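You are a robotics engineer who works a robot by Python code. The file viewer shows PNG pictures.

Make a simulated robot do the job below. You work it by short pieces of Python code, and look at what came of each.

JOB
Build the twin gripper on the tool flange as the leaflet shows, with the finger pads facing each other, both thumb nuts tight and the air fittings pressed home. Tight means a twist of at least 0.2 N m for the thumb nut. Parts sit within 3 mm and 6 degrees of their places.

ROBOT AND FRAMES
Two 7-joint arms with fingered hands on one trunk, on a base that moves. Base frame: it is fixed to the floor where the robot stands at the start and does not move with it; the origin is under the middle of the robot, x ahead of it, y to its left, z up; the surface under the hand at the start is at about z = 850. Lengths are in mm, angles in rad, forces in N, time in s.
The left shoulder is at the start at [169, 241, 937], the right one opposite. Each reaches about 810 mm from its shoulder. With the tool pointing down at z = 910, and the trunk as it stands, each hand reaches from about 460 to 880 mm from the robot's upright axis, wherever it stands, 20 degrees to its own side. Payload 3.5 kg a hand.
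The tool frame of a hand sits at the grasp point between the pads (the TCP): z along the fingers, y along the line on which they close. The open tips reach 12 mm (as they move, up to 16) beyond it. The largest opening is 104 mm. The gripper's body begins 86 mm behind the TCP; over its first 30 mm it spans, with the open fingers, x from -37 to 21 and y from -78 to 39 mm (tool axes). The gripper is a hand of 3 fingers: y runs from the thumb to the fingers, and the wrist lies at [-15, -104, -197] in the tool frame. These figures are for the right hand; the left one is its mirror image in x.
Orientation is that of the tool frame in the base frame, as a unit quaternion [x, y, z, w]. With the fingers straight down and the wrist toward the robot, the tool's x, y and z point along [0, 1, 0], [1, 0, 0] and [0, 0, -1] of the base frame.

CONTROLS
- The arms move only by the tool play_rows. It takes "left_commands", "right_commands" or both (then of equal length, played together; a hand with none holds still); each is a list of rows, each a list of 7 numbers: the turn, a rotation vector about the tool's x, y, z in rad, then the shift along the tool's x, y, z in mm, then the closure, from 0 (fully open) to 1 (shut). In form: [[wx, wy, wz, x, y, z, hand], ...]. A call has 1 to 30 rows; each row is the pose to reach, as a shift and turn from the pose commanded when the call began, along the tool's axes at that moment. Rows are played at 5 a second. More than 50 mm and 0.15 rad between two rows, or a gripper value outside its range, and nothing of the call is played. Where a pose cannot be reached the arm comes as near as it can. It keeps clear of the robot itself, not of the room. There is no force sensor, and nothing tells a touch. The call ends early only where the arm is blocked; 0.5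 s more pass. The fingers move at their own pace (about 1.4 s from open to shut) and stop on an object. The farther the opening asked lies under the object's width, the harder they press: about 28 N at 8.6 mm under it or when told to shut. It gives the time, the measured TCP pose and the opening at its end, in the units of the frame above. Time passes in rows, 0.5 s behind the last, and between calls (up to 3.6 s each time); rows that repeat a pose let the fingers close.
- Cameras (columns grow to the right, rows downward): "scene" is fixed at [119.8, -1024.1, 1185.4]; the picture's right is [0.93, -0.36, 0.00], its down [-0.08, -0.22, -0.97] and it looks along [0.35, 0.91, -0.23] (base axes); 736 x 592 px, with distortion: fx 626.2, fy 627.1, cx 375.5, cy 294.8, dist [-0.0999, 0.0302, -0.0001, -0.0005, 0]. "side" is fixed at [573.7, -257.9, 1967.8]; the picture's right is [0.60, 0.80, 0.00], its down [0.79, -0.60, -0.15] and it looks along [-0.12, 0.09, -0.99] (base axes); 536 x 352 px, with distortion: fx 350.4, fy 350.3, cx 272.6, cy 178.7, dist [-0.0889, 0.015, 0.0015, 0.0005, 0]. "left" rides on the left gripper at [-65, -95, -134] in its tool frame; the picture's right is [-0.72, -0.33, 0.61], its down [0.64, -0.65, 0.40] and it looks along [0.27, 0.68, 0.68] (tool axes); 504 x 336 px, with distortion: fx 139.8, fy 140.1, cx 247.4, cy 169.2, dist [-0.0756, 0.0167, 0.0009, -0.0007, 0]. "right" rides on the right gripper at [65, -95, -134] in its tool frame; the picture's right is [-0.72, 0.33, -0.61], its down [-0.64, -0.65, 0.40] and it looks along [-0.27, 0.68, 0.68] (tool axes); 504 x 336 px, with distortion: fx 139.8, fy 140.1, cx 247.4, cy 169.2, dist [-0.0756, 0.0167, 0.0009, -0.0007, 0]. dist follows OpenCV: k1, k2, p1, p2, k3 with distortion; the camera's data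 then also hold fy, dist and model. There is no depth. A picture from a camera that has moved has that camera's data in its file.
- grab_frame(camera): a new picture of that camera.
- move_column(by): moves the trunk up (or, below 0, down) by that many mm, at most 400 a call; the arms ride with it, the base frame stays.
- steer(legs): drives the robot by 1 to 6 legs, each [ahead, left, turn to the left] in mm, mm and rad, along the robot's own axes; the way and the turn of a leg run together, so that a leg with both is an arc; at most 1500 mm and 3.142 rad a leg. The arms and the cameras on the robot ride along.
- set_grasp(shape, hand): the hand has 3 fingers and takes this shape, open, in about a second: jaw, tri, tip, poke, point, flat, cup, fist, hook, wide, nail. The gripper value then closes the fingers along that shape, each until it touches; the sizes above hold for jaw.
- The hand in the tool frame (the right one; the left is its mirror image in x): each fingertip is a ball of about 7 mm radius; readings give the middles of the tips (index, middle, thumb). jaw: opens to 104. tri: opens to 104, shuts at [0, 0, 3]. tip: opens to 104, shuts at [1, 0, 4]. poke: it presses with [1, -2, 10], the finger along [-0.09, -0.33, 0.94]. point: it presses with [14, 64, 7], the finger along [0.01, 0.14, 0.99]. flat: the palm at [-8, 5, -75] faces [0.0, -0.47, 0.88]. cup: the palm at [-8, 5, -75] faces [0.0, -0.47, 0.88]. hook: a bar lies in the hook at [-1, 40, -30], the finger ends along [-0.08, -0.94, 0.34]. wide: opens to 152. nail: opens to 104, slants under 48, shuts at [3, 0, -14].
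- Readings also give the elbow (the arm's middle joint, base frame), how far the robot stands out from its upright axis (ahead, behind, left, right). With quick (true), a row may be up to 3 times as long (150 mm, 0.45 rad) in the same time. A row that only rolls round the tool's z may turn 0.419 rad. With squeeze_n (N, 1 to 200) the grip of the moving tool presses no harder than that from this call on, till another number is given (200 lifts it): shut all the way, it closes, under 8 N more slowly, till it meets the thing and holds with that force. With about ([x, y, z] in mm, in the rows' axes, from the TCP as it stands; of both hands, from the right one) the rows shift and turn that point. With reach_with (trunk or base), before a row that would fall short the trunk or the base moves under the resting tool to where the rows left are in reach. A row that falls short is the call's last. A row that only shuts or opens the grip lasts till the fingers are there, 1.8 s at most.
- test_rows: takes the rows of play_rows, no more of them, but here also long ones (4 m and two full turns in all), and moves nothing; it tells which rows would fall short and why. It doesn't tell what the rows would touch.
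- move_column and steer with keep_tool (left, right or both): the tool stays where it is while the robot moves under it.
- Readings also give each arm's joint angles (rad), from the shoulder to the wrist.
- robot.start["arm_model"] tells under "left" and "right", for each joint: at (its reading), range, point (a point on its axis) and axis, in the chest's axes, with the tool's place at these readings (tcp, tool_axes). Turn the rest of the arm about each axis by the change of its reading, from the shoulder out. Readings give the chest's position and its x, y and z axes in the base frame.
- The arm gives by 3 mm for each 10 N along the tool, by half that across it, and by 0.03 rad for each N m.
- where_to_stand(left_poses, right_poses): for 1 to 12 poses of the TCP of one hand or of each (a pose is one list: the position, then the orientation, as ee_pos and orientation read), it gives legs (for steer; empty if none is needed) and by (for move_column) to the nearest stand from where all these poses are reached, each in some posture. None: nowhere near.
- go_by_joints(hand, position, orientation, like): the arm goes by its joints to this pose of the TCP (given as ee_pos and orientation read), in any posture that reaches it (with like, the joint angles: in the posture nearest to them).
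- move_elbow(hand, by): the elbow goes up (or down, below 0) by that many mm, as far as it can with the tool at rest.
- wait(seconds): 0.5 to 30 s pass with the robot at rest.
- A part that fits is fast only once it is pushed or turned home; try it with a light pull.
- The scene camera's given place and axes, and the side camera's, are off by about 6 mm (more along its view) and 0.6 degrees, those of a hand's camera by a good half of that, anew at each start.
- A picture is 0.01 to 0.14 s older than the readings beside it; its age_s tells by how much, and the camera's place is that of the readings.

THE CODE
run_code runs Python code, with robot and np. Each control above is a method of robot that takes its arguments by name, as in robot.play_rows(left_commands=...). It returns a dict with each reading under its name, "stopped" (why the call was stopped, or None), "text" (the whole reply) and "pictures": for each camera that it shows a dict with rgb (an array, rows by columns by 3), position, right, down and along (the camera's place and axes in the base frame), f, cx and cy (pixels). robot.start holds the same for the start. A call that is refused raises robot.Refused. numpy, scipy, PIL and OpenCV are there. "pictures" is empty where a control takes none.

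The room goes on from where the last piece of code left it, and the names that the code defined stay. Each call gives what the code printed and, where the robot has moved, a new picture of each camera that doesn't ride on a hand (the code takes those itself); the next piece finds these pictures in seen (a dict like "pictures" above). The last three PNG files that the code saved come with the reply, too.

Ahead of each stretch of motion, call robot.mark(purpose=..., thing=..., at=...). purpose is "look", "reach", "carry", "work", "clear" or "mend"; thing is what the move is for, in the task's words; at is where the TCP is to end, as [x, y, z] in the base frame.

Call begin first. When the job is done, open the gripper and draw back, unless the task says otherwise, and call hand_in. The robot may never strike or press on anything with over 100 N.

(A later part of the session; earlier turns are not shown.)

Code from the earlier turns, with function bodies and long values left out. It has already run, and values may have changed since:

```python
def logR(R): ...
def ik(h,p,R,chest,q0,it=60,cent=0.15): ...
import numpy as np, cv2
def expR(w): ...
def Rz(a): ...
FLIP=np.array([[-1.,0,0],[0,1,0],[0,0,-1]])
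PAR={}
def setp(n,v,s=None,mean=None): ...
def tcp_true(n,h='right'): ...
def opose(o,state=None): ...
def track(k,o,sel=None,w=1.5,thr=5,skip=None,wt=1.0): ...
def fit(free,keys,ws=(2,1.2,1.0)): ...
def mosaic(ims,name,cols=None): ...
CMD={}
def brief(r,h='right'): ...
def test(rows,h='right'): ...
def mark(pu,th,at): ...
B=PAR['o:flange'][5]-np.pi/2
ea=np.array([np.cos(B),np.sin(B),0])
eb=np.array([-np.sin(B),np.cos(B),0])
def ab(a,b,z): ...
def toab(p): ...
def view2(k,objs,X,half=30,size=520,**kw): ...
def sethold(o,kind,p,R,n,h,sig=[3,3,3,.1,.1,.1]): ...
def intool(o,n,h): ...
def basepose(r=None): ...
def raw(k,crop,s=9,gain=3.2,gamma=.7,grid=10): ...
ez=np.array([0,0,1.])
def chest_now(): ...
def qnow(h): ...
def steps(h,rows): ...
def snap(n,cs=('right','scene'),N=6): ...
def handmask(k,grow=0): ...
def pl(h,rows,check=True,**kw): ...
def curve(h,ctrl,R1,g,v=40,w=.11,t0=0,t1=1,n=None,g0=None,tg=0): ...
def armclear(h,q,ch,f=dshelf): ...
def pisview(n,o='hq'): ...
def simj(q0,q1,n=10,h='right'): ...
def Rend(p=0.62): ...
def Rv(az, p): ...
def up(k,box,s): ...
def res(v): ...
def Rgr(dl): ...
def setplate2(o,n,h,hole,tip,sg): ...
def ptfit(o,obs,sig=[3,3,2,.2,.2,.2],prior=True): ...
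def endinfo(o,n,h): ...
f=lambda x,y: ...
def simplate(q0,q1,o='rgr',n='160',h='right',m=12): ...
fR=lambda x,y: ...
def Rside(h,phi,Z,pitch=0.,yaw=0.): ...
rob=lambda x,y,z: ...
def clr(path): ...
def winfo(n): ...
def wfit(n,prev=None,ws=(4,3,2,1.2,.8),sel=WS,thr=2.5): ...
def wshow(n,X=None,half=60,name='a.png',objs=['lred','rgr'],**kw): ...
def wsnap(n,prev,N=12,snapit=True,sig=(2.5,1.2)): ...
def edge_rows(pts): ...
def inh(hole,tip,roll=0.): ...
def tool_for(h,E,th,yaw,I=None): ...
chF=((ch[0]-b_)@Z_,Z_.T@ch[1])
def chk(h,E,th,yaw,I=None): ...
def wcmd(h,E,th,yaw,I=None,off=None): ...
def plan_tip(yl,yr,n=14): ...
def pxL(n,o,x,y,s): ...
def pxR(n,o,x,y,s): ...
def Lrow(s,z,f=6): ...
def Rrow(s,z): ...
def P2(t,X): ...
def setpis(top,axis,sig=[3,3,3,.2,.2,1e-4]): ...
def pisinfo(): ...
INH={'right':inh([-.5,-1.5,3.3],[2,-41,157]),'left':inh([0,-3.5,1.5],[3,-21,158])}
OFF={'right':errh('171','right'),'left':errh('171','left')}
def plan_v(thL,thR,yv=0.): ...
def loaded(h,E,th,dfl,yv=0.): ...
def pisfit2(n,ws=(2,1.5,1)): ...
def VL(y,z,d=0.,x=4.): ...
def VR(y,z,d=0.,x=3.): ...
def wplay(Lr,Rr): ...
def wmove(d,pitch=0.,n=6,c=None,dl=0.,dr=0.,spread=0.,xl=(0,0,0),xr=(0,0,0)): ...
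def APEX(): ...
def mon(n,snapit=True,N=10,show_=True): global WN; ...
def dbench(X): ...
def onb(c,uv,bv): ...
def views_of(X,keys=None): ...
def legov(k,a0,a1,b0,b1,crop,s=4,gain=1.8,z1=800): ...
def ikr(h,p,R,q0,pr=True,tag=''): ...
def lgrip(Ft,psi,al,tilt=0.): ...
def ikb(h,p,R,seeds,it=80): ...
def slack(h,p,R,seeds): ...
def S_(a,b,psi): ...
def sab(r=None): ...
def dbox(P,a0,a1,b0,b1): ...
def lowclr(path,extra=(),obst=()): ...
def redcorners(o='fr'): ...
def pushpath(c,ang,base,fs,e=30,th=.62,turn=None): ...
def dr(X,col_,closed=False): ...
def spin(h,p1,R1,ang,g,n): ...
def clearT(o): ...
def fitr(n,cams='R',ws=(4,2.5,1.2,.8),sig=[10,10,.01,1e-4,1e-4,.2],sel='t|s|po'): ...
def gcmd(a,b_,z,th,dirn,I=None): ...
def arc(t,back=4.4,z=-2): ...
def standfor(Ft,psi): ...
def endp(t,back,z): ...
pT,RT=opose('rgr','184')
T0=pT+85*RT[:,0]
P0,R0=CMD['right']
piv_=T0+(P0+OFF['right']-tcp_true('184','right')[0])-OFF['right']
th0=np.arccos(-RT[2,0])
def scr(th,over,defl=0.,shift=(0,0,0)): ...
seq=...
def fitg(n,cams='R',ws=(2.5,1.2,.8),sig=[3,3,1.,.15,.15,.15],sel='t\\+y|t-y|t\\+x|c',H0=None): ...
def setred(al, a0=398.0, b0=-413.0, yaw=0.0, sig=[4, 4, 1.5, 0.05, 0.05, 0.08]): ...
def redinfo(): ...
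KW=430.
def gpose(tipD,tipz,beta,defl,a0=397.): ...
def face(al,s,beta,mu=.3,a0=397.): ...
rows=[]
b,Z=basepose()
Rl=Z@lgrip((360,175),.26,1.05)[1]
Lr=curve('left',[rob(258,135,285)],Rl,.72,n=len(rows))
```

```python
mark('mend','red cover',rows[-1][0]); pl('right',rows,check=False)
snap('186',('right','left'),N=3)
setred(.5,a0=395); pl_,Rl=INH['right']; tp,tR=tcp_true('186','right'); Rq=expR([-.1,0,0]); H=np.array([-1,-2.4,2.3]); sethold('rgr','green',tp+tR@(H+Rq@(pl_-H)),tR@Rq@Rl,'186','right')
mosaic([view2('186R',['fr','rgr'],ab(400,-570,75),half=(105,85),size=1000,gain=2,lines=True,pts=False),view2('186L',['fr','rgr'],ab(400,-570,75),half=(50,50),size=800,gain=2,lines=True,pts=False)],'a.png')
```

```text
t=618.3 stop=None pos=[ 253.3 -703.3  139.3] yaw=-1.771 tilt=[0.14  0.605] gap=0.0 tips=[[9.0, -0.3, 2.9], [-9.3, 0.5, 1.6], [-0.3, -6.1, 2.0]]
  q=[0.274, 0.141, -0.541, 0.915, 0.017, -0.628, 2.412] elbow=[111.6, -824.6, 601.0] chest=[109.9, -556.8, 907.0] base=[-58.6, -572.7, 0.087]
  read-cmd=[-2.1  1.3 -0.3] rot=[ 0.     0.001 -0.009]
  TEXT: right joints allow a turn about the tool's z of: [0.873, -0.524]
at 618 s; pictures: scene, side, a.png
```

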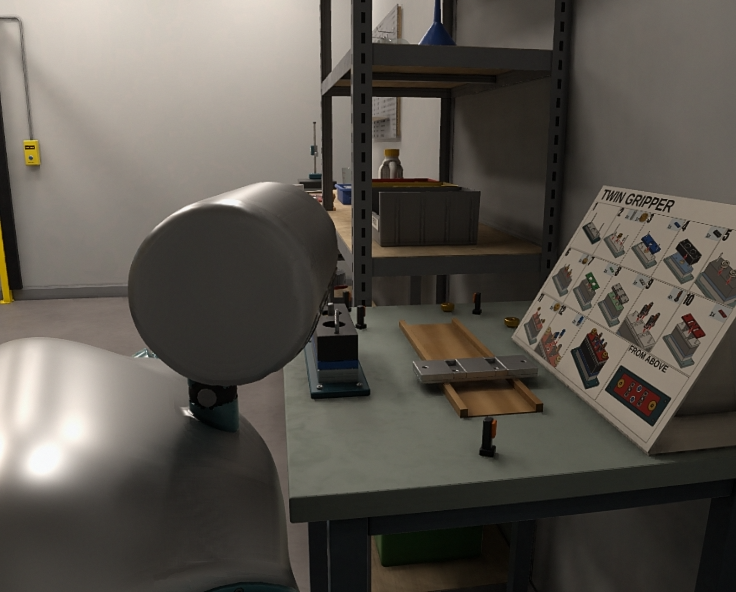

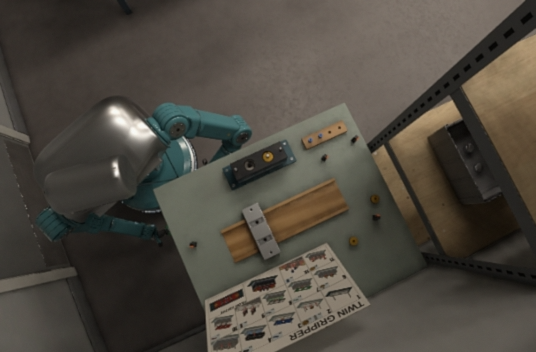

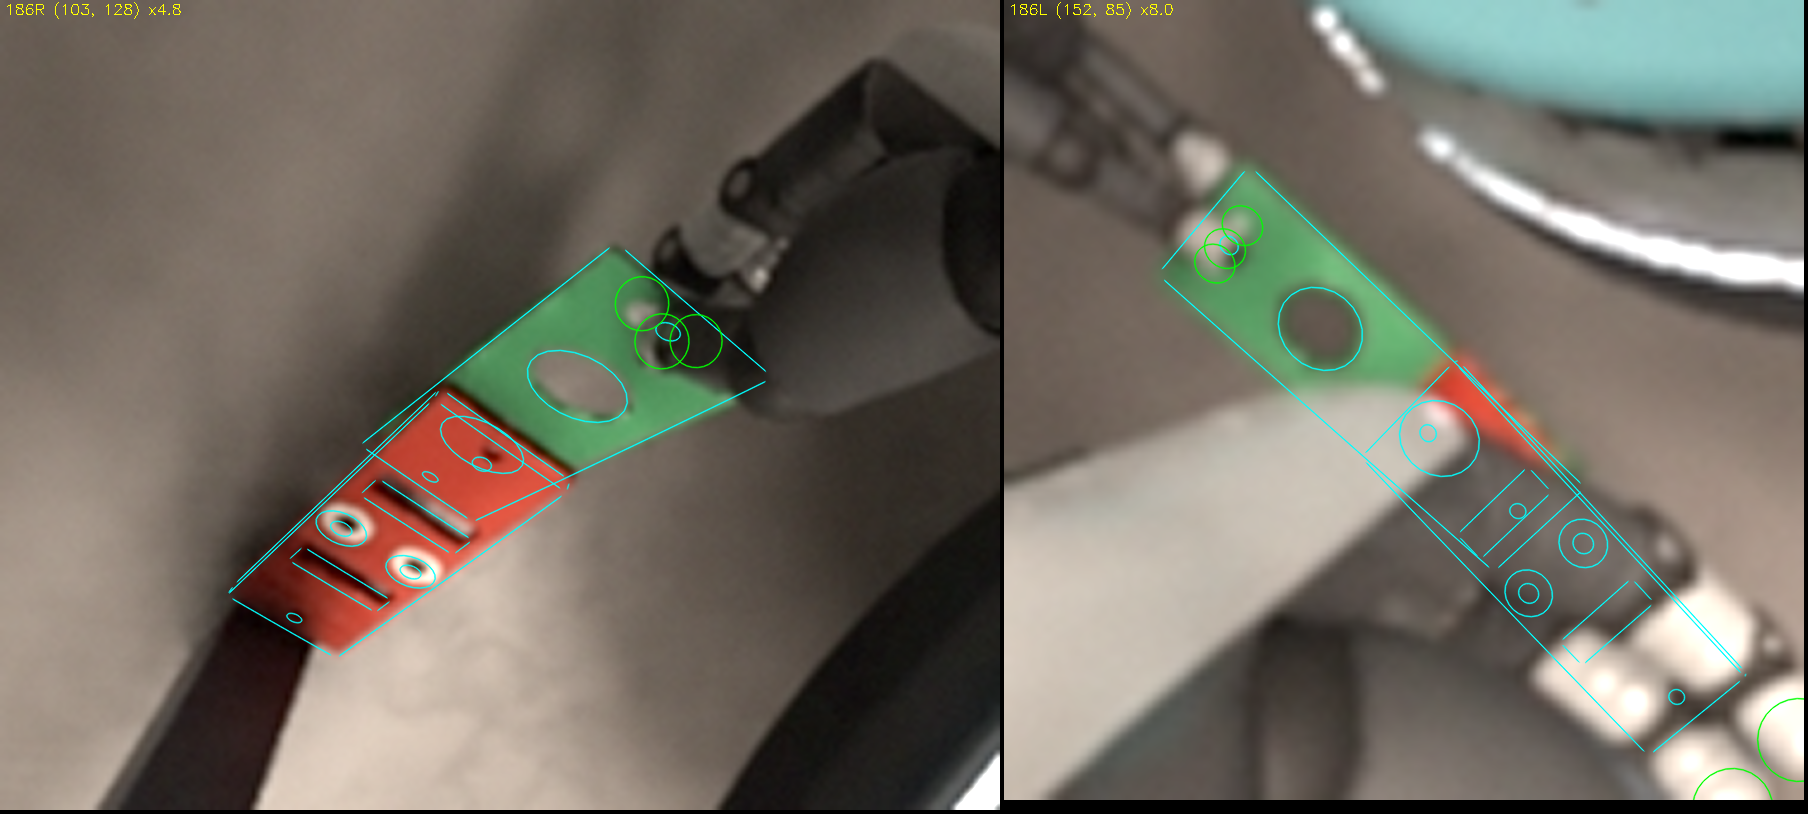

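```python
setred(.52,a0=394); fitr('186',ws=(2.5,2,1.2,.8),sig=[4,4,3,.05,.05,.08],sel='t|po|h\\+'); redinfo()
fitg('186',sel='t\\+y|t-y|c-',H0=[-1,-2.5,2.3],sig=[2,1.5,1.,.15,.15,.15])
mosaic([view2('186R',['fr','rgr'],ab(400,-570,75),half=(105,85),size=1000,gain=2,lines=True,pts=False)],'a.png')
def dlow(P):
    P=np.atleast_2d(P); out=[]
    for X in P:
        a_,b_,z=toab(X); box=lambda a0,a1,b0,b1,z0,z1:np.linalg.norm([max(a0-a_,0,a_-a1),max(b0-b_,0,b_-b1),max(z0-z,0,z-z1)])
        out.append(min(box(379,416,-412,-376,0,830),box(379,416,202,239,0,830),box(341,930,-438,265,822,854),box(379,900,-412,239,760,830),box(400,880,-408,-380,370,425),box(400,880,206,235,370,425)))
    return out[0] if len(out)==1 else np.array(out)
def chAt(st):
    x,y,hd=S_(*st); return (np.array([x,y,0])+Rz(hd)@chF[0],Rz(hd)@chF[1])
def lgripW(al,a0=394.,b0=-413.,inpl=0.,tilt=0.):
    u=-eb*np.cos(al)+ez*np.sin(al); nr=eb*np.sin(al)+ez*np.cos(al); hole=ab(a0,b0,0)-eb*5.3*np.sin(al)+158*u+2.65*nr
    z=-u; y=-nr; R=np.stack([np.cross(y,z),y,z],1)@expR([0,inpl,0])@expR([tilt,0,0]); return hole-R@np.array([0,-1,2.]),R
for Ft,psi in [((360,175),.26),((360,195),.3),((365,210),.4)]:
  st=standfor(Ft,psi); ch=chAt(st)
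  for al in (.95,1.02,1.1):
    p,R=lgripW(al); o=[]
    for q0 in ([.3,0,.2,.8,-.5,-.6,-1.8],[.4,-.1,-.6,.7,0,-.5,-1.2],[.6,.1,-1.3,.7,.6,-.5,-.8]):
        q,e,m,P_=ik('left',p,R,ch,q0,60,.0); o.append((round(e,1),round(q[2],1),round(q[3],2),round(armclear('left',q,ch,dlow))))
    print(Ft,psi,al,o,lowclr([S_(*st)])['chest'])
```

```text
red ab [ 394.9 -487.4   44.5] ang -1.553 tilt [-0.502  0.047]
red foot [[422.9, -414.6, 0.4], [367.0, -416.3, -2.4]] end [[423.4, -563.7, 82.2], [367.5, -565.4, 79.4]] alpha 0.501
rgr hole [-1.5 -4.1  0.6] tip [ -2.4 -19.4 157.9] roll 0.036
gasket edge ab [[367.7, -519.3, 28.4], [423.7, -520.3, 27.4]] th 0.766
(360, 175) 0.26 0.95 [(np.float64(32.8), np.float64(1.1), np.float64(0.09), 18), (np.float64(30.6), np.float64(0.8), np.float64(0.08), 12), (np.float64(32.8), np.float64(-2.4), np.float64(0.1), 22)] 25
(360, 175) 0.26 1.02 [(np.float64(1.2), np.float64(0.2), np.float64(0.2), 16), (np.float64(1.2), np.float64(-0.6), np.float64(0.2), 16), (np.float64(1.2), np.float64(-1.3), np.float64(0.2), 10)] 25
(360, 175) 0.26 1.1 [(np.float64(0.0), np.float64(0.2), np.float64(0.57), 25), (np.float64(0.0), np.float64(-0.6), np.float64(0.57), 13), (np.float64(0.0), np.float64(-1.4), np.float64(0.57), -9)] 25
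(360, 195) 0.3 0.95 [(np.float64(7.8), np.float64(0.6), np.float64(0.13), 22), (np.float64(9.2), np.float64(-0.2), np.float64(0.05), 17), (np.float64(8.1), np.float64(-2.0), np.float64(0.28), 15)] 36
(360, 195) 0.3 1.02 [(np.float64(0.0), np.float64(0.2), np.float64(0.48), 54), (np.float64(0.0), np.float64(-0.6), np.float64(0.48), 40), (np.float64(0.0), np.float64(-1.4), np.float64(0.48), 7)] 36
(360, 195) 0.3 1.1 [(np.float64(0.0), np.float64(0.2), np.float64(0.66), 25), (np.float64(0.0), np.float64(-0.7), np.float64(0.66), 17), (np.float64(0.0), np.float64(-1.4), np.float64(0.66), -8)] 36
(365, 210) 0.4 0.95 [(np.float64(0.0), np.float64(0.1), np.float64(0.3), 53), (np.float64(0.0), np.float64(-0.6), np.float64(0.3), 49), (np.float64(0.0), np.float64(-1.4), np.float64(0.3), 35)] 56
(365, 210) 0.4 1.02 [(np.float64(0.0), np.float64(0.2), np.float64(0.59), 54), (np.float64(0.0), np.float64(-0.7), np.float64(0.59), 47), (np.float64(0.0), np.float64(-1.4), np.float64(0.59), 13)] 56
(365, 210) 0.4 1.1 [(np.float64(0.0), np.float64(0.1), np.float64(0.72), 25), (np.float64(0.0), np.float64(-0.7), np.float64(0.72), 22), (np.float64(0.0), np.float64(-1.4), np.float64(0.72), -2)] 56
at 618 s; pictures: a.png
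```

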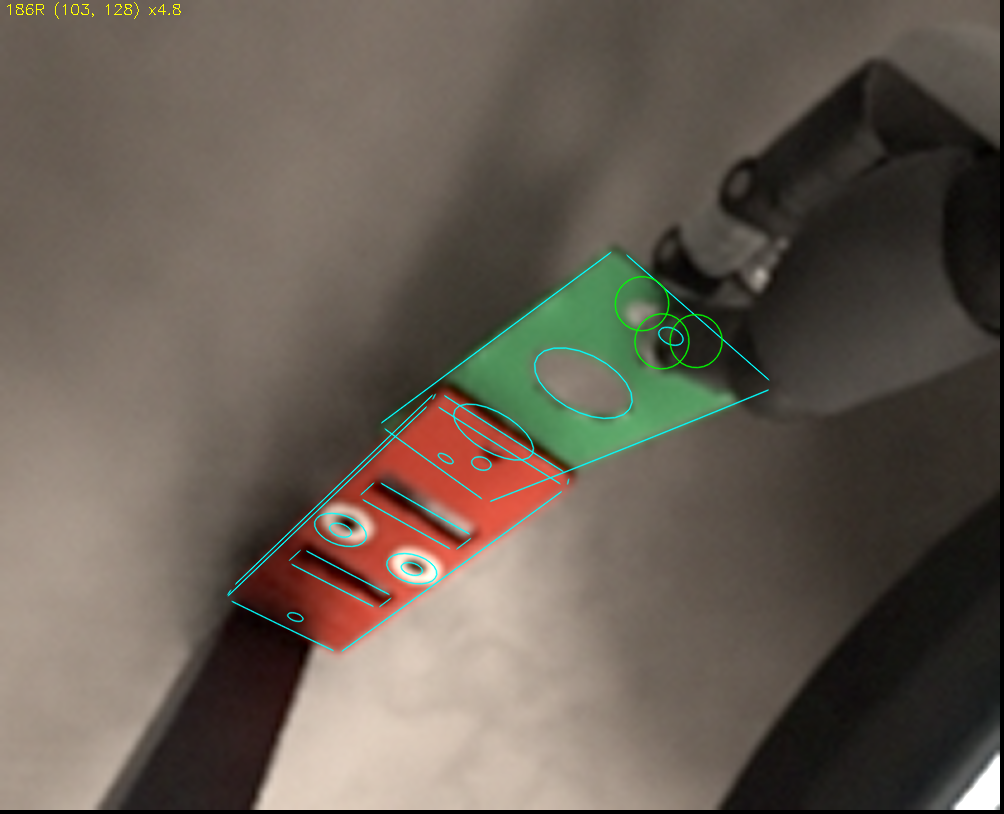

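```python
def under(al,sr,beta,a0=395.):
    D=5.3*np.sin(al)+sr*np.cos(al); z=sr*np.sin(al); df=85*np.cos(al)/sr*np.cos(al-beta)*158/KW*1.15
    return gpose(D,z,beta,df,a0)
def slackW(h,p,R,ch,q0):
    ok=None; q=q0
    for dz in (20,10,5,0,-5,-10,-15):
        qq,e,m,P_=ik(h,p+[0,0,dz],R,ch,q,50,.02)
        if e<1: ok=dz; q=qq
        else: break
    return (None if ok is None else -ok),q
for Ft,psi in [((360,190),.3),((362,200),.33),((365,205),.4),((360,200),.25)]:
  st=standfor(Ft,psi); ch=chAt(st)
  for al,sr,be in ((1.02,100,.45),(1.05,105,.45),(1.05,105,.5)):
    p,R,_=under(al,sr,be); sR,q=slackW('right',p,R,ch,[.3,0,-.3,.8,.2,-.5,1.9]); pl2,Rl2=lgripW(al); sL,ql=slackW('left',pl2,Rl2,ch,[.4,-.1,-.4,.7,0,-.5,-1.4])
    ql=ik('left',pl2,Rl2,ch,ql,30,0)[0]
    print(Ft,psi,al,sr,be,'R',sR,'radial',round(np.hypot(*(toab(p)[:2]-st[:2]))),'L',sL,round(armclear('left',ql,ch,dlow)),'chest',lowclr([S_(*st)])['chest'])
```

```text
(360, 190) 0.3 1.02 100 0.45 R 10 radial 300 L 5 26 chest 32
(360, 190) 0.3 1.05 105 0.45 R 15 radial 300 L 10 160 chest 32
(360, 190) 0.3 1.05 105 0.5 R 15 radial 301 L 10 160 chest 32
(362, 200) 0.33 1.02 100 0.45 R 5 radial 296 L 5 32 chest 42
(362, 200) 0.33 1.05 105 0.45 R 15 radial 296 L 10 23 chest 42
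(362, 200) 0.33 1.05 105 0.5 R 15 radial 298 L 10 23 chest 42
(365, 205) 0.4 1.02 100 0.45 R 5 radial 287 L 10 36 chest 51
(365, 205) 0.4 1.05 105 0.45 R 10 radial 287 L 15 126 chest 51
(365, 205) 0.4 1.05 105 0.5 R 15 radial 288 L 15 126 chest 51
(360, 200) 0.25 1.02 100 0.45 R 5 radial 310 L 5 25 chest 38
(360, 200) 0.25 1.05 105 0.45 R 15 radial 310 L 10 19 chest 38
(360, 200) 0.25 1.05 105 0.5 R 15 radial 311 L 10 19 chest 38
at 618 s; pictures: none, as the robot has not moved
```

```python
rows=[]
for al,s,beta in [(.53,70,.71),(.57,69,.68)]:
    t,df=face(al,s,beta); rows.append(gpose(t[0],t[1],beta,df+.02,396))
for al,sr,be,k in [(.6,102,.63,.6),(.64,103,.59,.8),(.69,103,.56,.95),(.75,103,.53,1),(.81,103,.51,1),(.87,103,.49,1),(.92,103,.48,1),(.97,103,.47,1),(1.0,103,.46,1),(1.02,103,.46,1),(1.03,103,.46,1)]:
    D=5.3*np.sin(al)+sr*np.cos(al); z=sr*np.sin(al); df=85*np.cos(al)/sr*np.cos(al-be)*158/KW*1.2*k; rows.append(gpose(D,z,be,df,395.5))
print(steps('right',rows),[toab(r[0]).round().tolist() for r in rows[::3]],toab(CMD['right'][0]))
mark('mend','red cover',rows[-1][0]); pl('right',rows)
snap('187',('right','left'),N=3)
setred(1.03,a0=395); tp,tR=tcp_true('187','right'); Rq=expR([-.15,0,0]); pl_,Rl=INH['right']; sethold('rgr','green',tp+tR@(H+Rq@(pl_-H)),tR@Rq@Rl,'187','right')
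mosaic([view2('187R',['fr','rgr'],ab(400,-500,85),half=(105,85),size=1000,gain=2,lines=True,pts=False),view2('187L',['fr','rgr'],ab(400,-520,105),half=(60,60),size=800,gain=2,lines=True,pts=False)],'a.png')
```

```text
(np.float64(4.407559117250721), np.float64(0.12120952796388668)) [[398.0, -633.0, 143.0], [398.0, -634.0, 148.0], [398.0, -630.0, 150.0], [398.0, -620.0, 155.0], [398.0, -616.0, 157.0]] [ 399.5 -634.2  139.6]
t=621.3 stop=None pos=[ 258.3 -687.   157.5] yaw=-1.756 tilt=[0.184 0.824] gap=0.0 tips=[[9.0, -0.3, 2.9], [-9.4, 0.0, 3.6], [-0.3, -6.9, 2.3]]
  q=[0.353, 0.333, -0.874, 0.88, 0.846, -0.276, 2.007] elbow=[134.7, -877.5, 605.3] chest=[109.9, -556.8, 907.1] base=[-58.6, -572.7, 0.087]
  read-cmd=[ 0.5 -0.5  0.7] rot=[ 0.007  0.001 -0.003]
  TEXT: right joints allow a turn about the tool's z of: [0.698, -0.698]
at 621 s; pictures: scene, side, a.png
```

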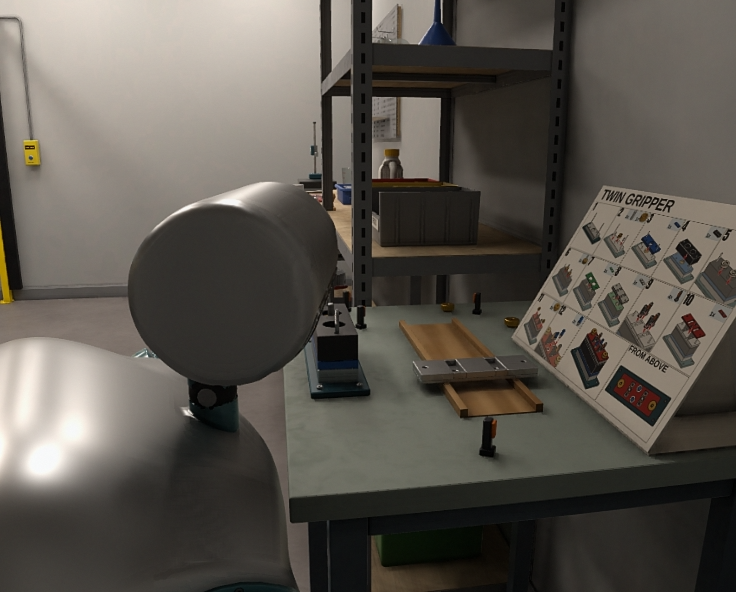

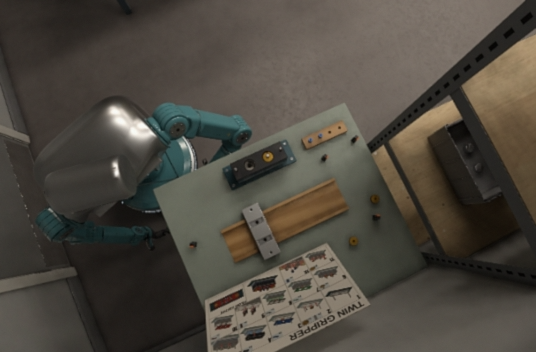

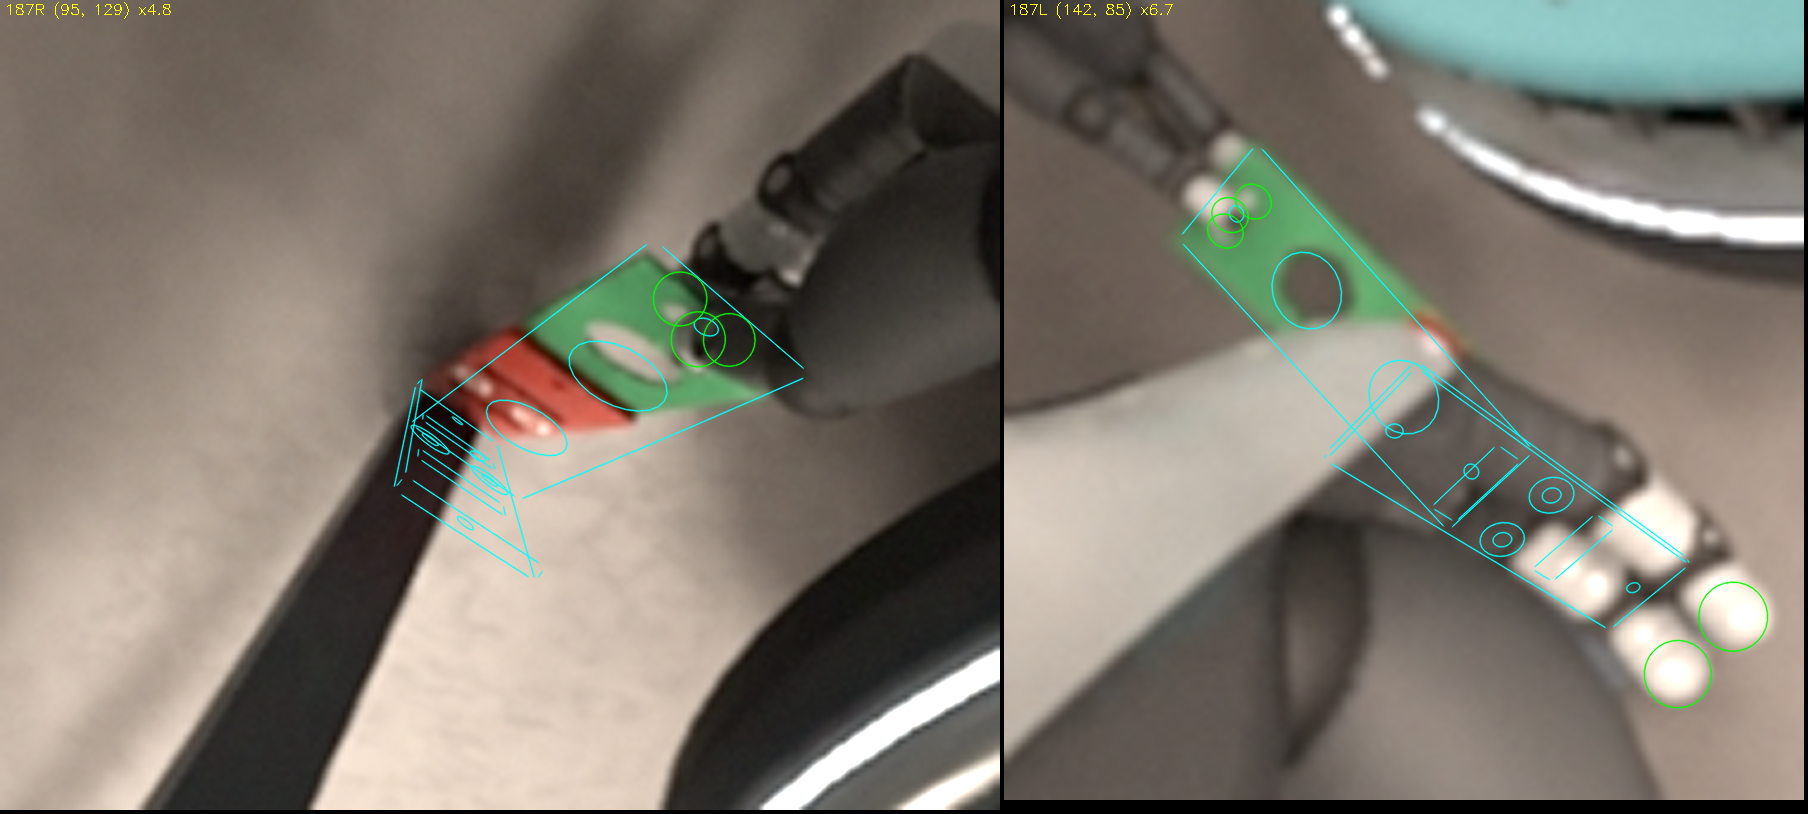

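```python
def setg(n,defl):
    tp,tR=tcp_true(n,'right'); Rq=expR([-defl,0,0]); pl_,Rl=INH['right']; H=np.array([-1,-2.4,2.3]); sethold('rgr','green',tp+tR@(H+Rq@(pl_-H)),tR@Rq@Rl,n,'right')
ims=[]
for al,df in ((.66,.36),(.7,.42)):
    setred(al,a0=395); setg('187',df); ims.append(view2('187R',['fr','rgr'],ab(400,-520,85),half=(65,45),size=900,gain=2.2,lines=True,pts=False))
mosaic(ims+[raw('187R',(165,170,270,235),s=9,gain=2.4)],'a.png',2)
```

```text
at 621 s; pictures: a.png
```

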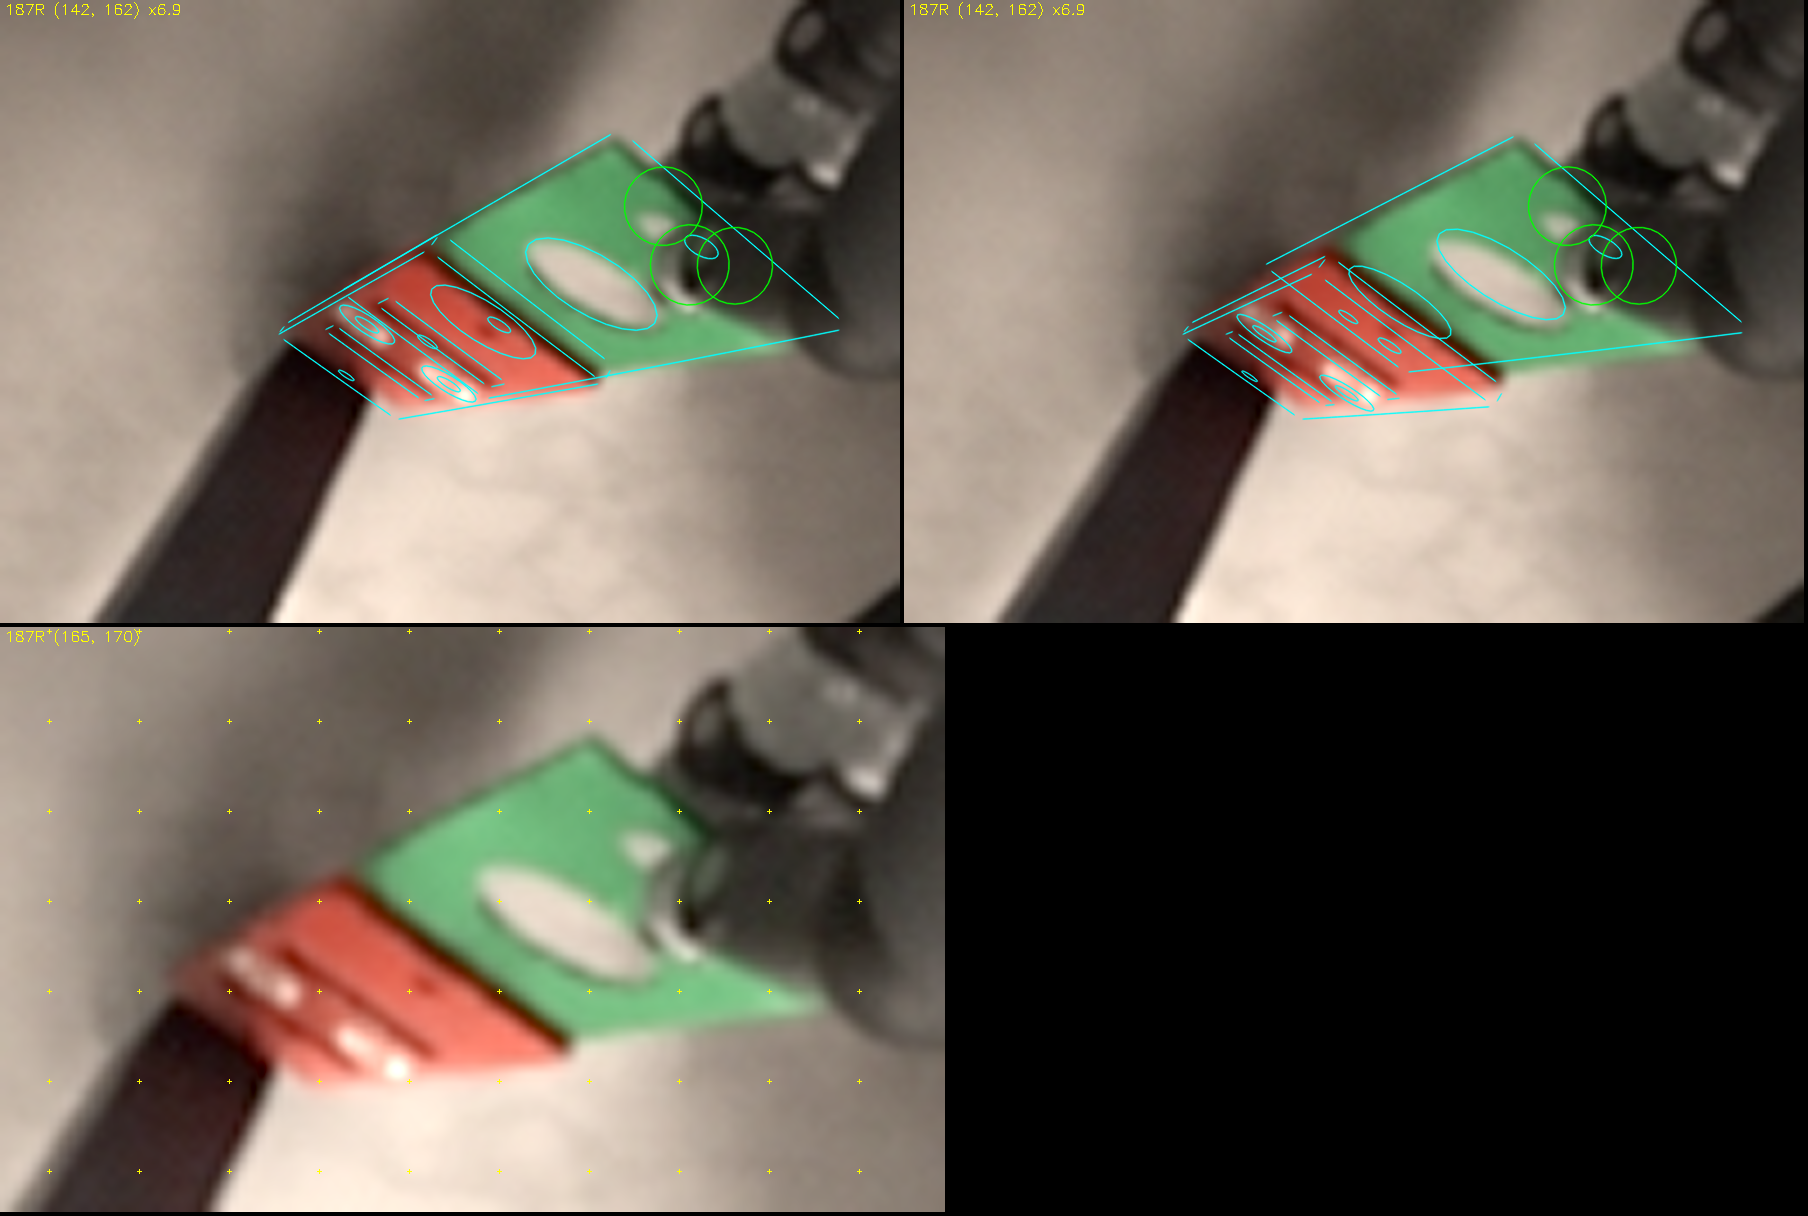

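```python
def gturn(d,shift=(0,0,0),n=8):
    p,R=CMD['right']; H=np.array([-1,-2.4,2.3]); out=[]
    for f in np.arange(1,n+1)/n:
        R2=R@expR([d*f,0,0]); out.append((p+R@H-R2@H+f*Rz(B)@np.array(shift,float),R2,1.))
    return out
rows=gturn(.09,(0,0,2),8); mark('mend','red cover',rows[-1][0]); pl('right',rows)
snap('188',('right','left'),N=3)
def both(n,al,df,half=(75,60)):
    setred(al,a0=395); setg(n,df); return view2(n+'R',['fr','rgr'],ab(400,-500,85),half=half,size=900,gain=2.2,lines=True,pts=False)
mosaic([both('188',.8,.38),view2('188L',['fr','rgr'],ab(400,-520,105),half=(60,60),size=700,gain=2,lines=True,pts=False)],'a.png')
```

```text
t=623.6 stop=None pos=[ 257.  -687.1  159.5] yaw=-1.757 tilt=[0.196 0.863] gap=0.0 tips=[[9.0, -0.3, 2.9], [-10.8, 0.0, 2.9], [-0.1, -7.6, 1.6]]
  q=[0.424, 0.363, -1.061, 0.787, 1.628, -0.166, 1.396] elbow=[150.8, -877.7, 605.5] chest=[109.8, -556.8, 907.3] base=[-58.6, -572.7, 0.087]
  read-cmd=[-0.8 -0.7  1. ] rot=[-0.002  0.003 -0.009]
  TEXT: right joints allow a turn about the tool's z of: [0.698, 0.0]
at 624 s; pictures: scene, side, a.png
```

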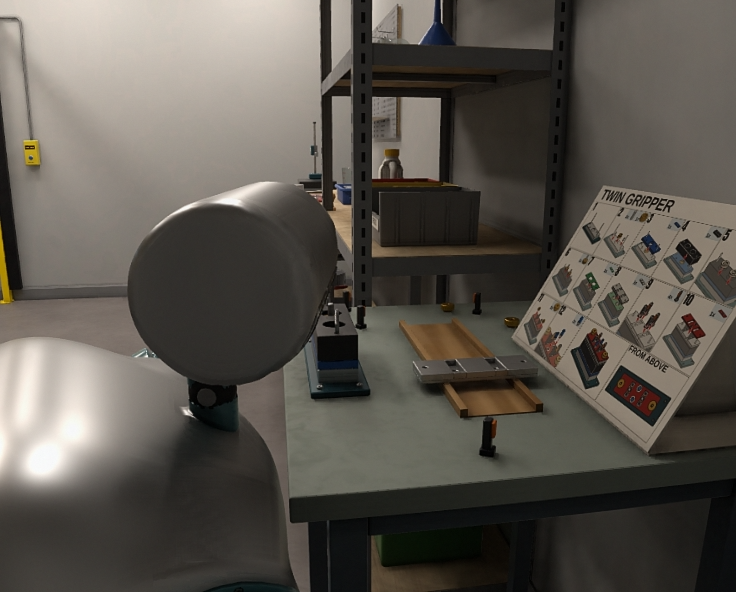

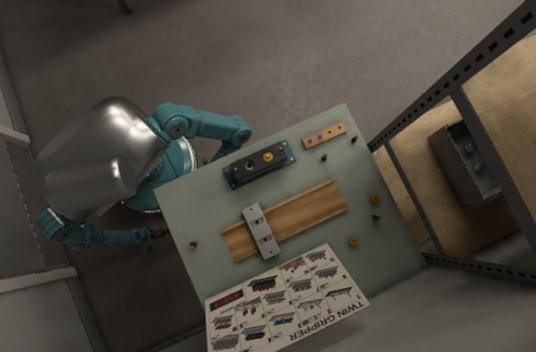

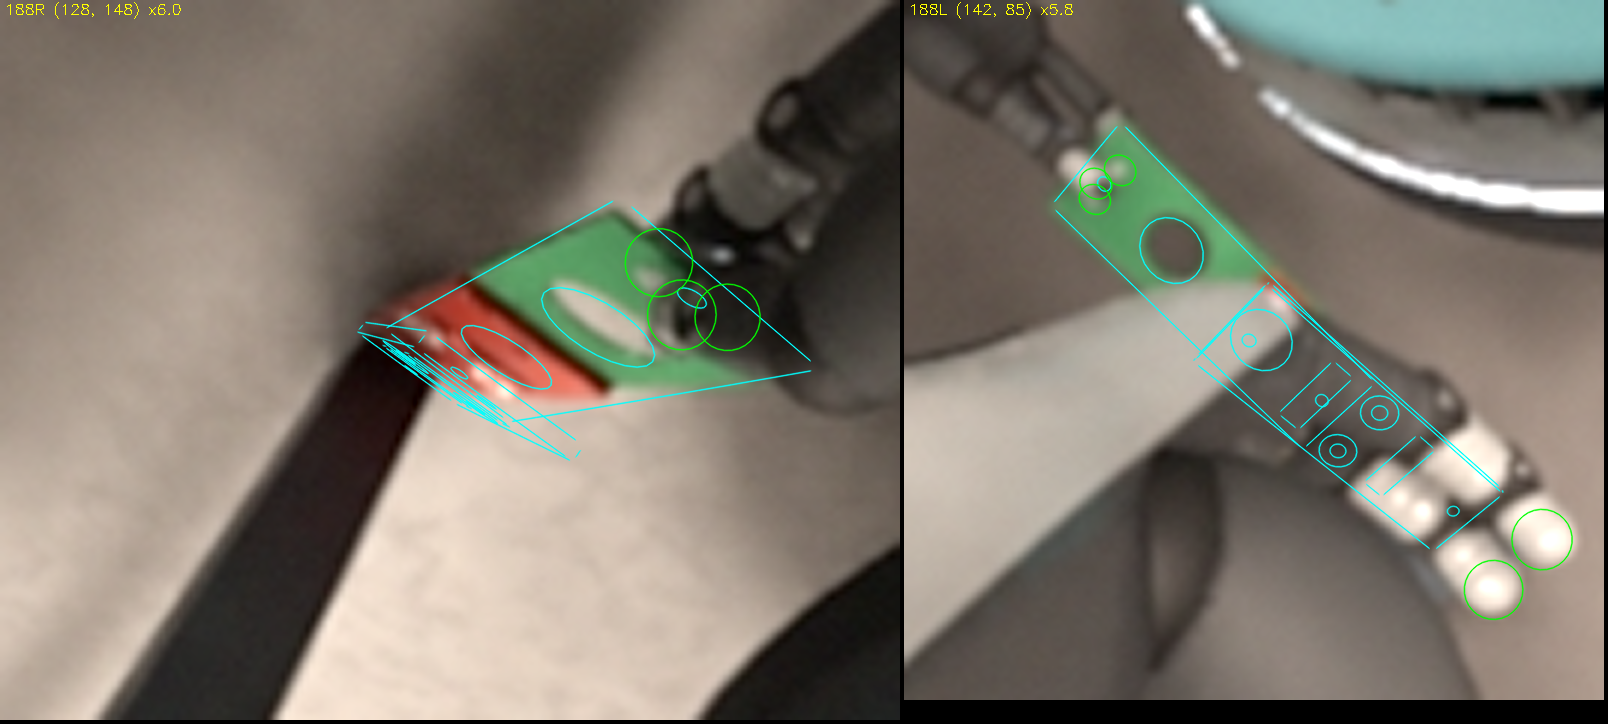

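```python
def sim2(path,k=240.,mu=.3,al=.68,be=.68):
    # units: W=1, mm, s ; path rows (D,z,beta_n) of the grip point
    g=9810; Ir=170**2/3/g; Ig=.33*(170**2/12+73**2)/g; wa=wb=0; dt=2e-4; out=[]; kc=20.; P=np.array(path,float); P=np.r_[P,P[-1:],P[-1:],P[-1:]]; st=0.
    for i in range(1,len(P)):
        for j in range(1000):
            D,z,bn=P[i-1]+(P[i]-P[i-1])*j/1000
            ca,sa,cb,sb=np.cos(al),np.sin(al),np.cos(be),np.sin(be); fx=5.3*sa
            Ta=-85*ca; Tb=k*(bn-be)-.9*wb
            tx,tz=D-158*cb,z-158*sb; s=(tx-fx)*ca+tz*sa; pen=-(tx-fx)*sa+tz*ca
            if pen>0 and s<170:
                N=kc*pen
                if j==0 and i==1: s0=s
                st=np.clip(st+(s-s0)*5,-mu*N,mu*N); Ta+=N*s
                Fx,Fz=N*sa-st*ca,-N*ca-st*sa; Tb+=(-158*cb)*Fz-(-158*sb)*Fx
            s0=s
            ex,ez_=fx+170*ca,170*sa; u=(D-ex)*cb+(z-ez_)*sb; pen=(ex-D)*sb-(ez_-z)*cb
            if pen>0 and u<158: N=kc*pen; Ta+=N*170*np.cos(be-al); Tb+=N*u
            wa+=dt*(Ta-6*wa)/Ir; wb+=dt*(Tb-3*wb)/Ig; al+=dt*wa; be+=dt*wb
            if al>1.57: al=1.57; wa=0
        out.append((al,be,s))
    return np.array(out)
def cfg(al,sr,be,k=240.,kf=1.):
    t=np.array([5.3*np.sin(al)+sr*np.cos(al),sr*np.sin(al)]); G=t+158*np.array([np.cos(be),np.sin(be)]); return (G[0],G[1],be-kf*85*np.cos(al)/sr*np.cos(al-be)*158/k)
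def cfgf(al,s,be,k=240.):
    t=np.array([5.3*np.sin(al)+170*np.cos(al),170*np.sin(al)])+(158-s)*np.array([np.cos(be),np.sin(be)]); return (t[0],t[1],be-.5*np.cos(al)*(158-s)/k)
p,R=CMD['right']; hp=toab(p+OFF['right']+R@H); axn=R@INH['right'][1][:,0]; cur=(-413-hp[1],hp[2],np.arcsin(-axn[2])); print(cur)
W_=[cur,cfg(.7,108,.7,kf=.9),cfg(.76,122,.76,kf=.8),cfg(.83,132,.83,kf=.85),cfg(.89,136,.85),cfg(.95,135,.75),cfg(1.0,125,.62),cfg(1.03,112,.52),cfg(1.03,103,.46)]
from scipy.interpolate import PchipInterpolator as PC
path2=PC(np.arange(len(W_)),np.array(W_))(np.linspace(0,len(W_)-1,25)); print(np.round(W_,2))
for k,mu in ((190,.3),(240,.2),(240,.4),(290,.3)):
    o=sim2(path2,k,mu); print(k,mu,o[2::3,0].round(2),o[-1].round(2))
```

```text
(np.float64(199.10000000000002), np.float64(160.4), np.float64(0.21233051037158482))
[[199.1  160.4    0.21]
 [206.86 171.36   0.34]
 [206.61 192.9    0.49]
 [199.63 214.     0.59]
 [194.   224.38   0.59]
 [198.45 217.51   0.51]
 [200.59 196.99   0.4 ]
 [199.32 174.52   0.3 ]
 [199.15 158.45   0.22]]
190 0.3 [0.7  0.76 0.83 0.87 0.84 0.79 0.73 0.68 0.68] [ 0.68  0.68 93.89]
240 0.2 [0.85 0.76 0.83 0.88 0.94 1.04 1.14 1.19 1.19] [  1.19   0.31 118.11]
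240 0.4 [0.87 0.76 0.83 0.88 0.97 1.12 1.2  1.23 1.23] [  1.23   0.26 124.28]
290 0.3 [0.92 0.77 0.83 0.96 1.01 1.15 1.2  1.23 1.23] [  1.23   0.27 123.61]
at 624 s; pictures: none, as the robot has not moved
```

```python
kp=205.
W_=[cur,cfg(.7,110,.7,kp,.85),cfg(.76,126,.76,kp,.75),cfg(.82,138,.82,kp,.8),cfg(.88,140,.83,kp),cfg(.94,138,.72,kp),cfg(.99,133,.59,kp,.95),cfg(1.02,128,.47,kp,.9),cfg(1.03,125,.4,kp,.9)]
path2=PC(np.arange(len(W_)),np.array(W_))(np.linspace(0,len(W_)-1,25)); print(np.round(W_,2))
for k,mu in ((160,.3),(180,.3),(205,.2),(205,.4),(230,.3)):
    o=sim2(path2,k,mu); print(k,mu,o[2::3,0].round(2),o[-1].round(2))
```

```text
[[199.1  160.4    0.21]
 [208.39 172.65   0.31]
 [209.5  195.65   0.48]
 [205.81 216.42   0.56]
 [199.92 224.5    0.53]
 [204.46 215.63   0.45]
 [208.7  199.1    0.35]
 [212.37 180.63   0.26]
 [214.42 168.69   0.2 ]]
160 0.3 [0.69 0.76 0.81 0.85 0.82 0.77 0.71 0.67 0.67] [  0.67   0.67 112.23]
180 0.3 [0.7  0.76 0.82 0.85 0.82 0.8  0.71 0.67 0.67] [  0.67   0.67 112.23]
205 0.2 [0.83 0.76 0.82 0.86 0.95 1.01 1.03 1.06 1.06] [  1.06   0.37 127.42]
205 0.4 [0.81 0.76 0.82 0.86 0.98 1.08 1.13 1.14 1.14] [  1.14   0.28 138.12]
230 0.3 [0.93 0.76 0.82 0.91 1.01 1.09 1.12 1.13 1.13] [  1.13   0.29 136.98]
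at 624 s; pictures: none, as the robot has not moved
```

```python
F2b=standfor((363,200),.34); ch=chest_now(); b,Z=basepose()
Rl_=Rz(B+F2b[2]).T@lgripW(1.03)[1]; pL=rob(262,150,275); RL=Z@Rl_
q0=qnow('left')
for seed in ([.1,.2,-.4,1.7,-.2,-1.2,-1.5],[.2,.3,-.7,1.7,0,-1.2,-1.2]):
    q1,e,m,P_=ik('left',pL,RL,ch,seed,40,0); print(q1.round(2),e)
    for x in simj(q0,q1,6,'left'): print('  ',x)
    print([round(armclear('left',q0+(q1-q0)*t,ch,dlow)) for t in np.linspace(0,1,8)],'at F2',round(armclear('left',q1,chAt(F2b),dlow)))
print(np.round(F2b,2),sab())
```

```text
[-0.05  0.09 -0.45  1.72 -0.06 -1.19 -1.46] 1.8198773652309366e-13
   ([293.0, -300.0, 270.0], 0.5, -1.74, [218.0, -99.0, 664.0])
   ([322.0, -359.0, 278.0], 0.44, -1.78, [198.0, -132.0, 638.0])
   ([345.0, -398.0, 290.0], 0.42, -1.8, [173.0, -167.0, 619.0])
   ([359.0, -414.0, 297.0], 0.44, -1.78, [142.0, -204.0, 608.0])
   ([356.0, -407.0, 296.0], 0.47, -1.77, [109.0, -240.0, 605.0])
   ([328.0, -384.0, 287.0], 0.5, -1.77, [75.0, -277.0, 611.0])
   ([270.0, -351.0, 275.0], 0.54, -1.82, [41.0, -312.0, 626.0])
[53, 24, 8, 2, 1, 6, 20, 47] at F2 57
[ 0.1   0.3  -0.71  1.72  0.05 -1.19 -1.17] 2.842170943040401e-14
   ([293.0, -300.0, 270.0], 0.5, -1.74, [218.0, -99.0, 664.0])
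   ([306.0, -339.0, 274.0], 0.46, -1.77, [199.0, -122.0, 644.0])
   ([317.0, -367.0, 279.0], 0.45, -1.79, [176.0, -146.0, 629.0])
   ([321.0, -381.0, 282.0], 0.45, -1.79, [150.0, -171.0, 618.0])
   ([317.0, -382.0, 283.0], 0.47, -1.79, [121.0, -196.0, 613.0])
   ([301.0, -371.0, 280.0], 0.5, -1.8, [91.0, -222.0, 613.0])
   ([270.0, -351.0, 275.0], 0.54, -1.82, [61.0, -246.0, 618.0])
[53, 35, 24, 19, 20, 24, 32, 47] at F2 57
[ 121.48 -721.61    0.34] [  64.6   -572.1      0.302]
at 624 s; pictures: none, as the robot has not moved
```

```python
def gp(D,z,bn,a0=395.5):
    p,R=gcmd(a0,0,0,np.pi/2-bn,np.pi/2); hp=p+OFF['right']+R@H; return (p+ab(a0,-413-D,z)-hp,R,1.)
print(toab(gp(*cur)[0]),toab(CMD['right'][0]),logR(gp(*cur)[1].T@CMD['right'][1]))
pa=PC(np.arange(5),np.array(W_[:5]))(np.linspace(0,4,13))[1:]
Rr=[gp(*x) for x in pa]; Lr=curve('left',[pL],RL,.8,n=len(Rr)); print(steps('right',Rr),steps('left',Lr))
mark('mend','red cover',Rr[-1][0]); wplay(Lr,Rr)
last=robot.move_elbow(hand='left',by=-60); brief(last,'left'); brief(last)
snap('189',('right','left'),N=3)
mosaic([both('189',.85,.32),view2('189L',['fr','rgr'],ab(400,-520,125),half=(70,70),size=800,gain=2,lines=True,pts=False)],'a.png')
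```

```text
[ 398.  -615.9  158.5] [ 398.  -615.8  158.5] [ 0.    -0.005 -0.001]
(np.float64(8.4876875018809), np.float64(0.061768353545782265)) (np.float64(5.163702499207579), np.float64(0.008937010312834604))
t 627.2 L [[-9.5, 17.8, 3.5], [8.0, 16.7, 3.3], [-0.3, -18.1, 3.2]] R [[8.4, -1.0, 3.1], [-6.8, 0.2, 1.5], [0.1, -6.1, 1.8]] [[0.4, -0.8, -0.5], [-0.0, -0.2, 1.0]]
t=628.4 stop=None pos=[ 189.8 -401.2  274.3] yaw=-1.826 tilt=[0.127 0.506] gap=20.4 tips=[[-9.5, 17.8, 3.5], [8.0, 16.7, 3.3], [-0.3, -18.1, 3.2]]
  q=[0.55, 0.534, -1.365, 1.71, 0.236, -1.122, -0.606] elbow=[116.3, -185.6, 619.8] chest=[110.0, -556.7, 907.0] base=[-58.5, -572.7, 0.087]
  read-cmd=[ 0.5 -0.8 -0.7] rot=[ 0.009  0.002 -0.001]
  TEXT: left hand out of reach, approached as far as the arm can: row 1
t=628.4 stop=None pos=[ 257.6 -687.5  224.6] yaw=-1.764 tilt=[0.152 0.681] gap=0.0 tips=[[8.4, -0.6, 2.0], [-9.1, 2.6, 4.1], [0.1, -5.3, 1.4]]
  q=[0.096, 0.332, -0.586, 1.48, 0.127, -0.86, 2.454] elbow=[66.4, -884.3, 622.5] chest=[110.0, -556.7, 907.0] base=[-58.5, -572.7, 0.087]
  read-cmd=[-0.  -0.1  1. ] rot=[ 0.005  0.003 -0.002]
  TEXT: left hand out of reach, approached as far as the arm can: row 1
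at 628 s; pictures: scene, side, a.png
```

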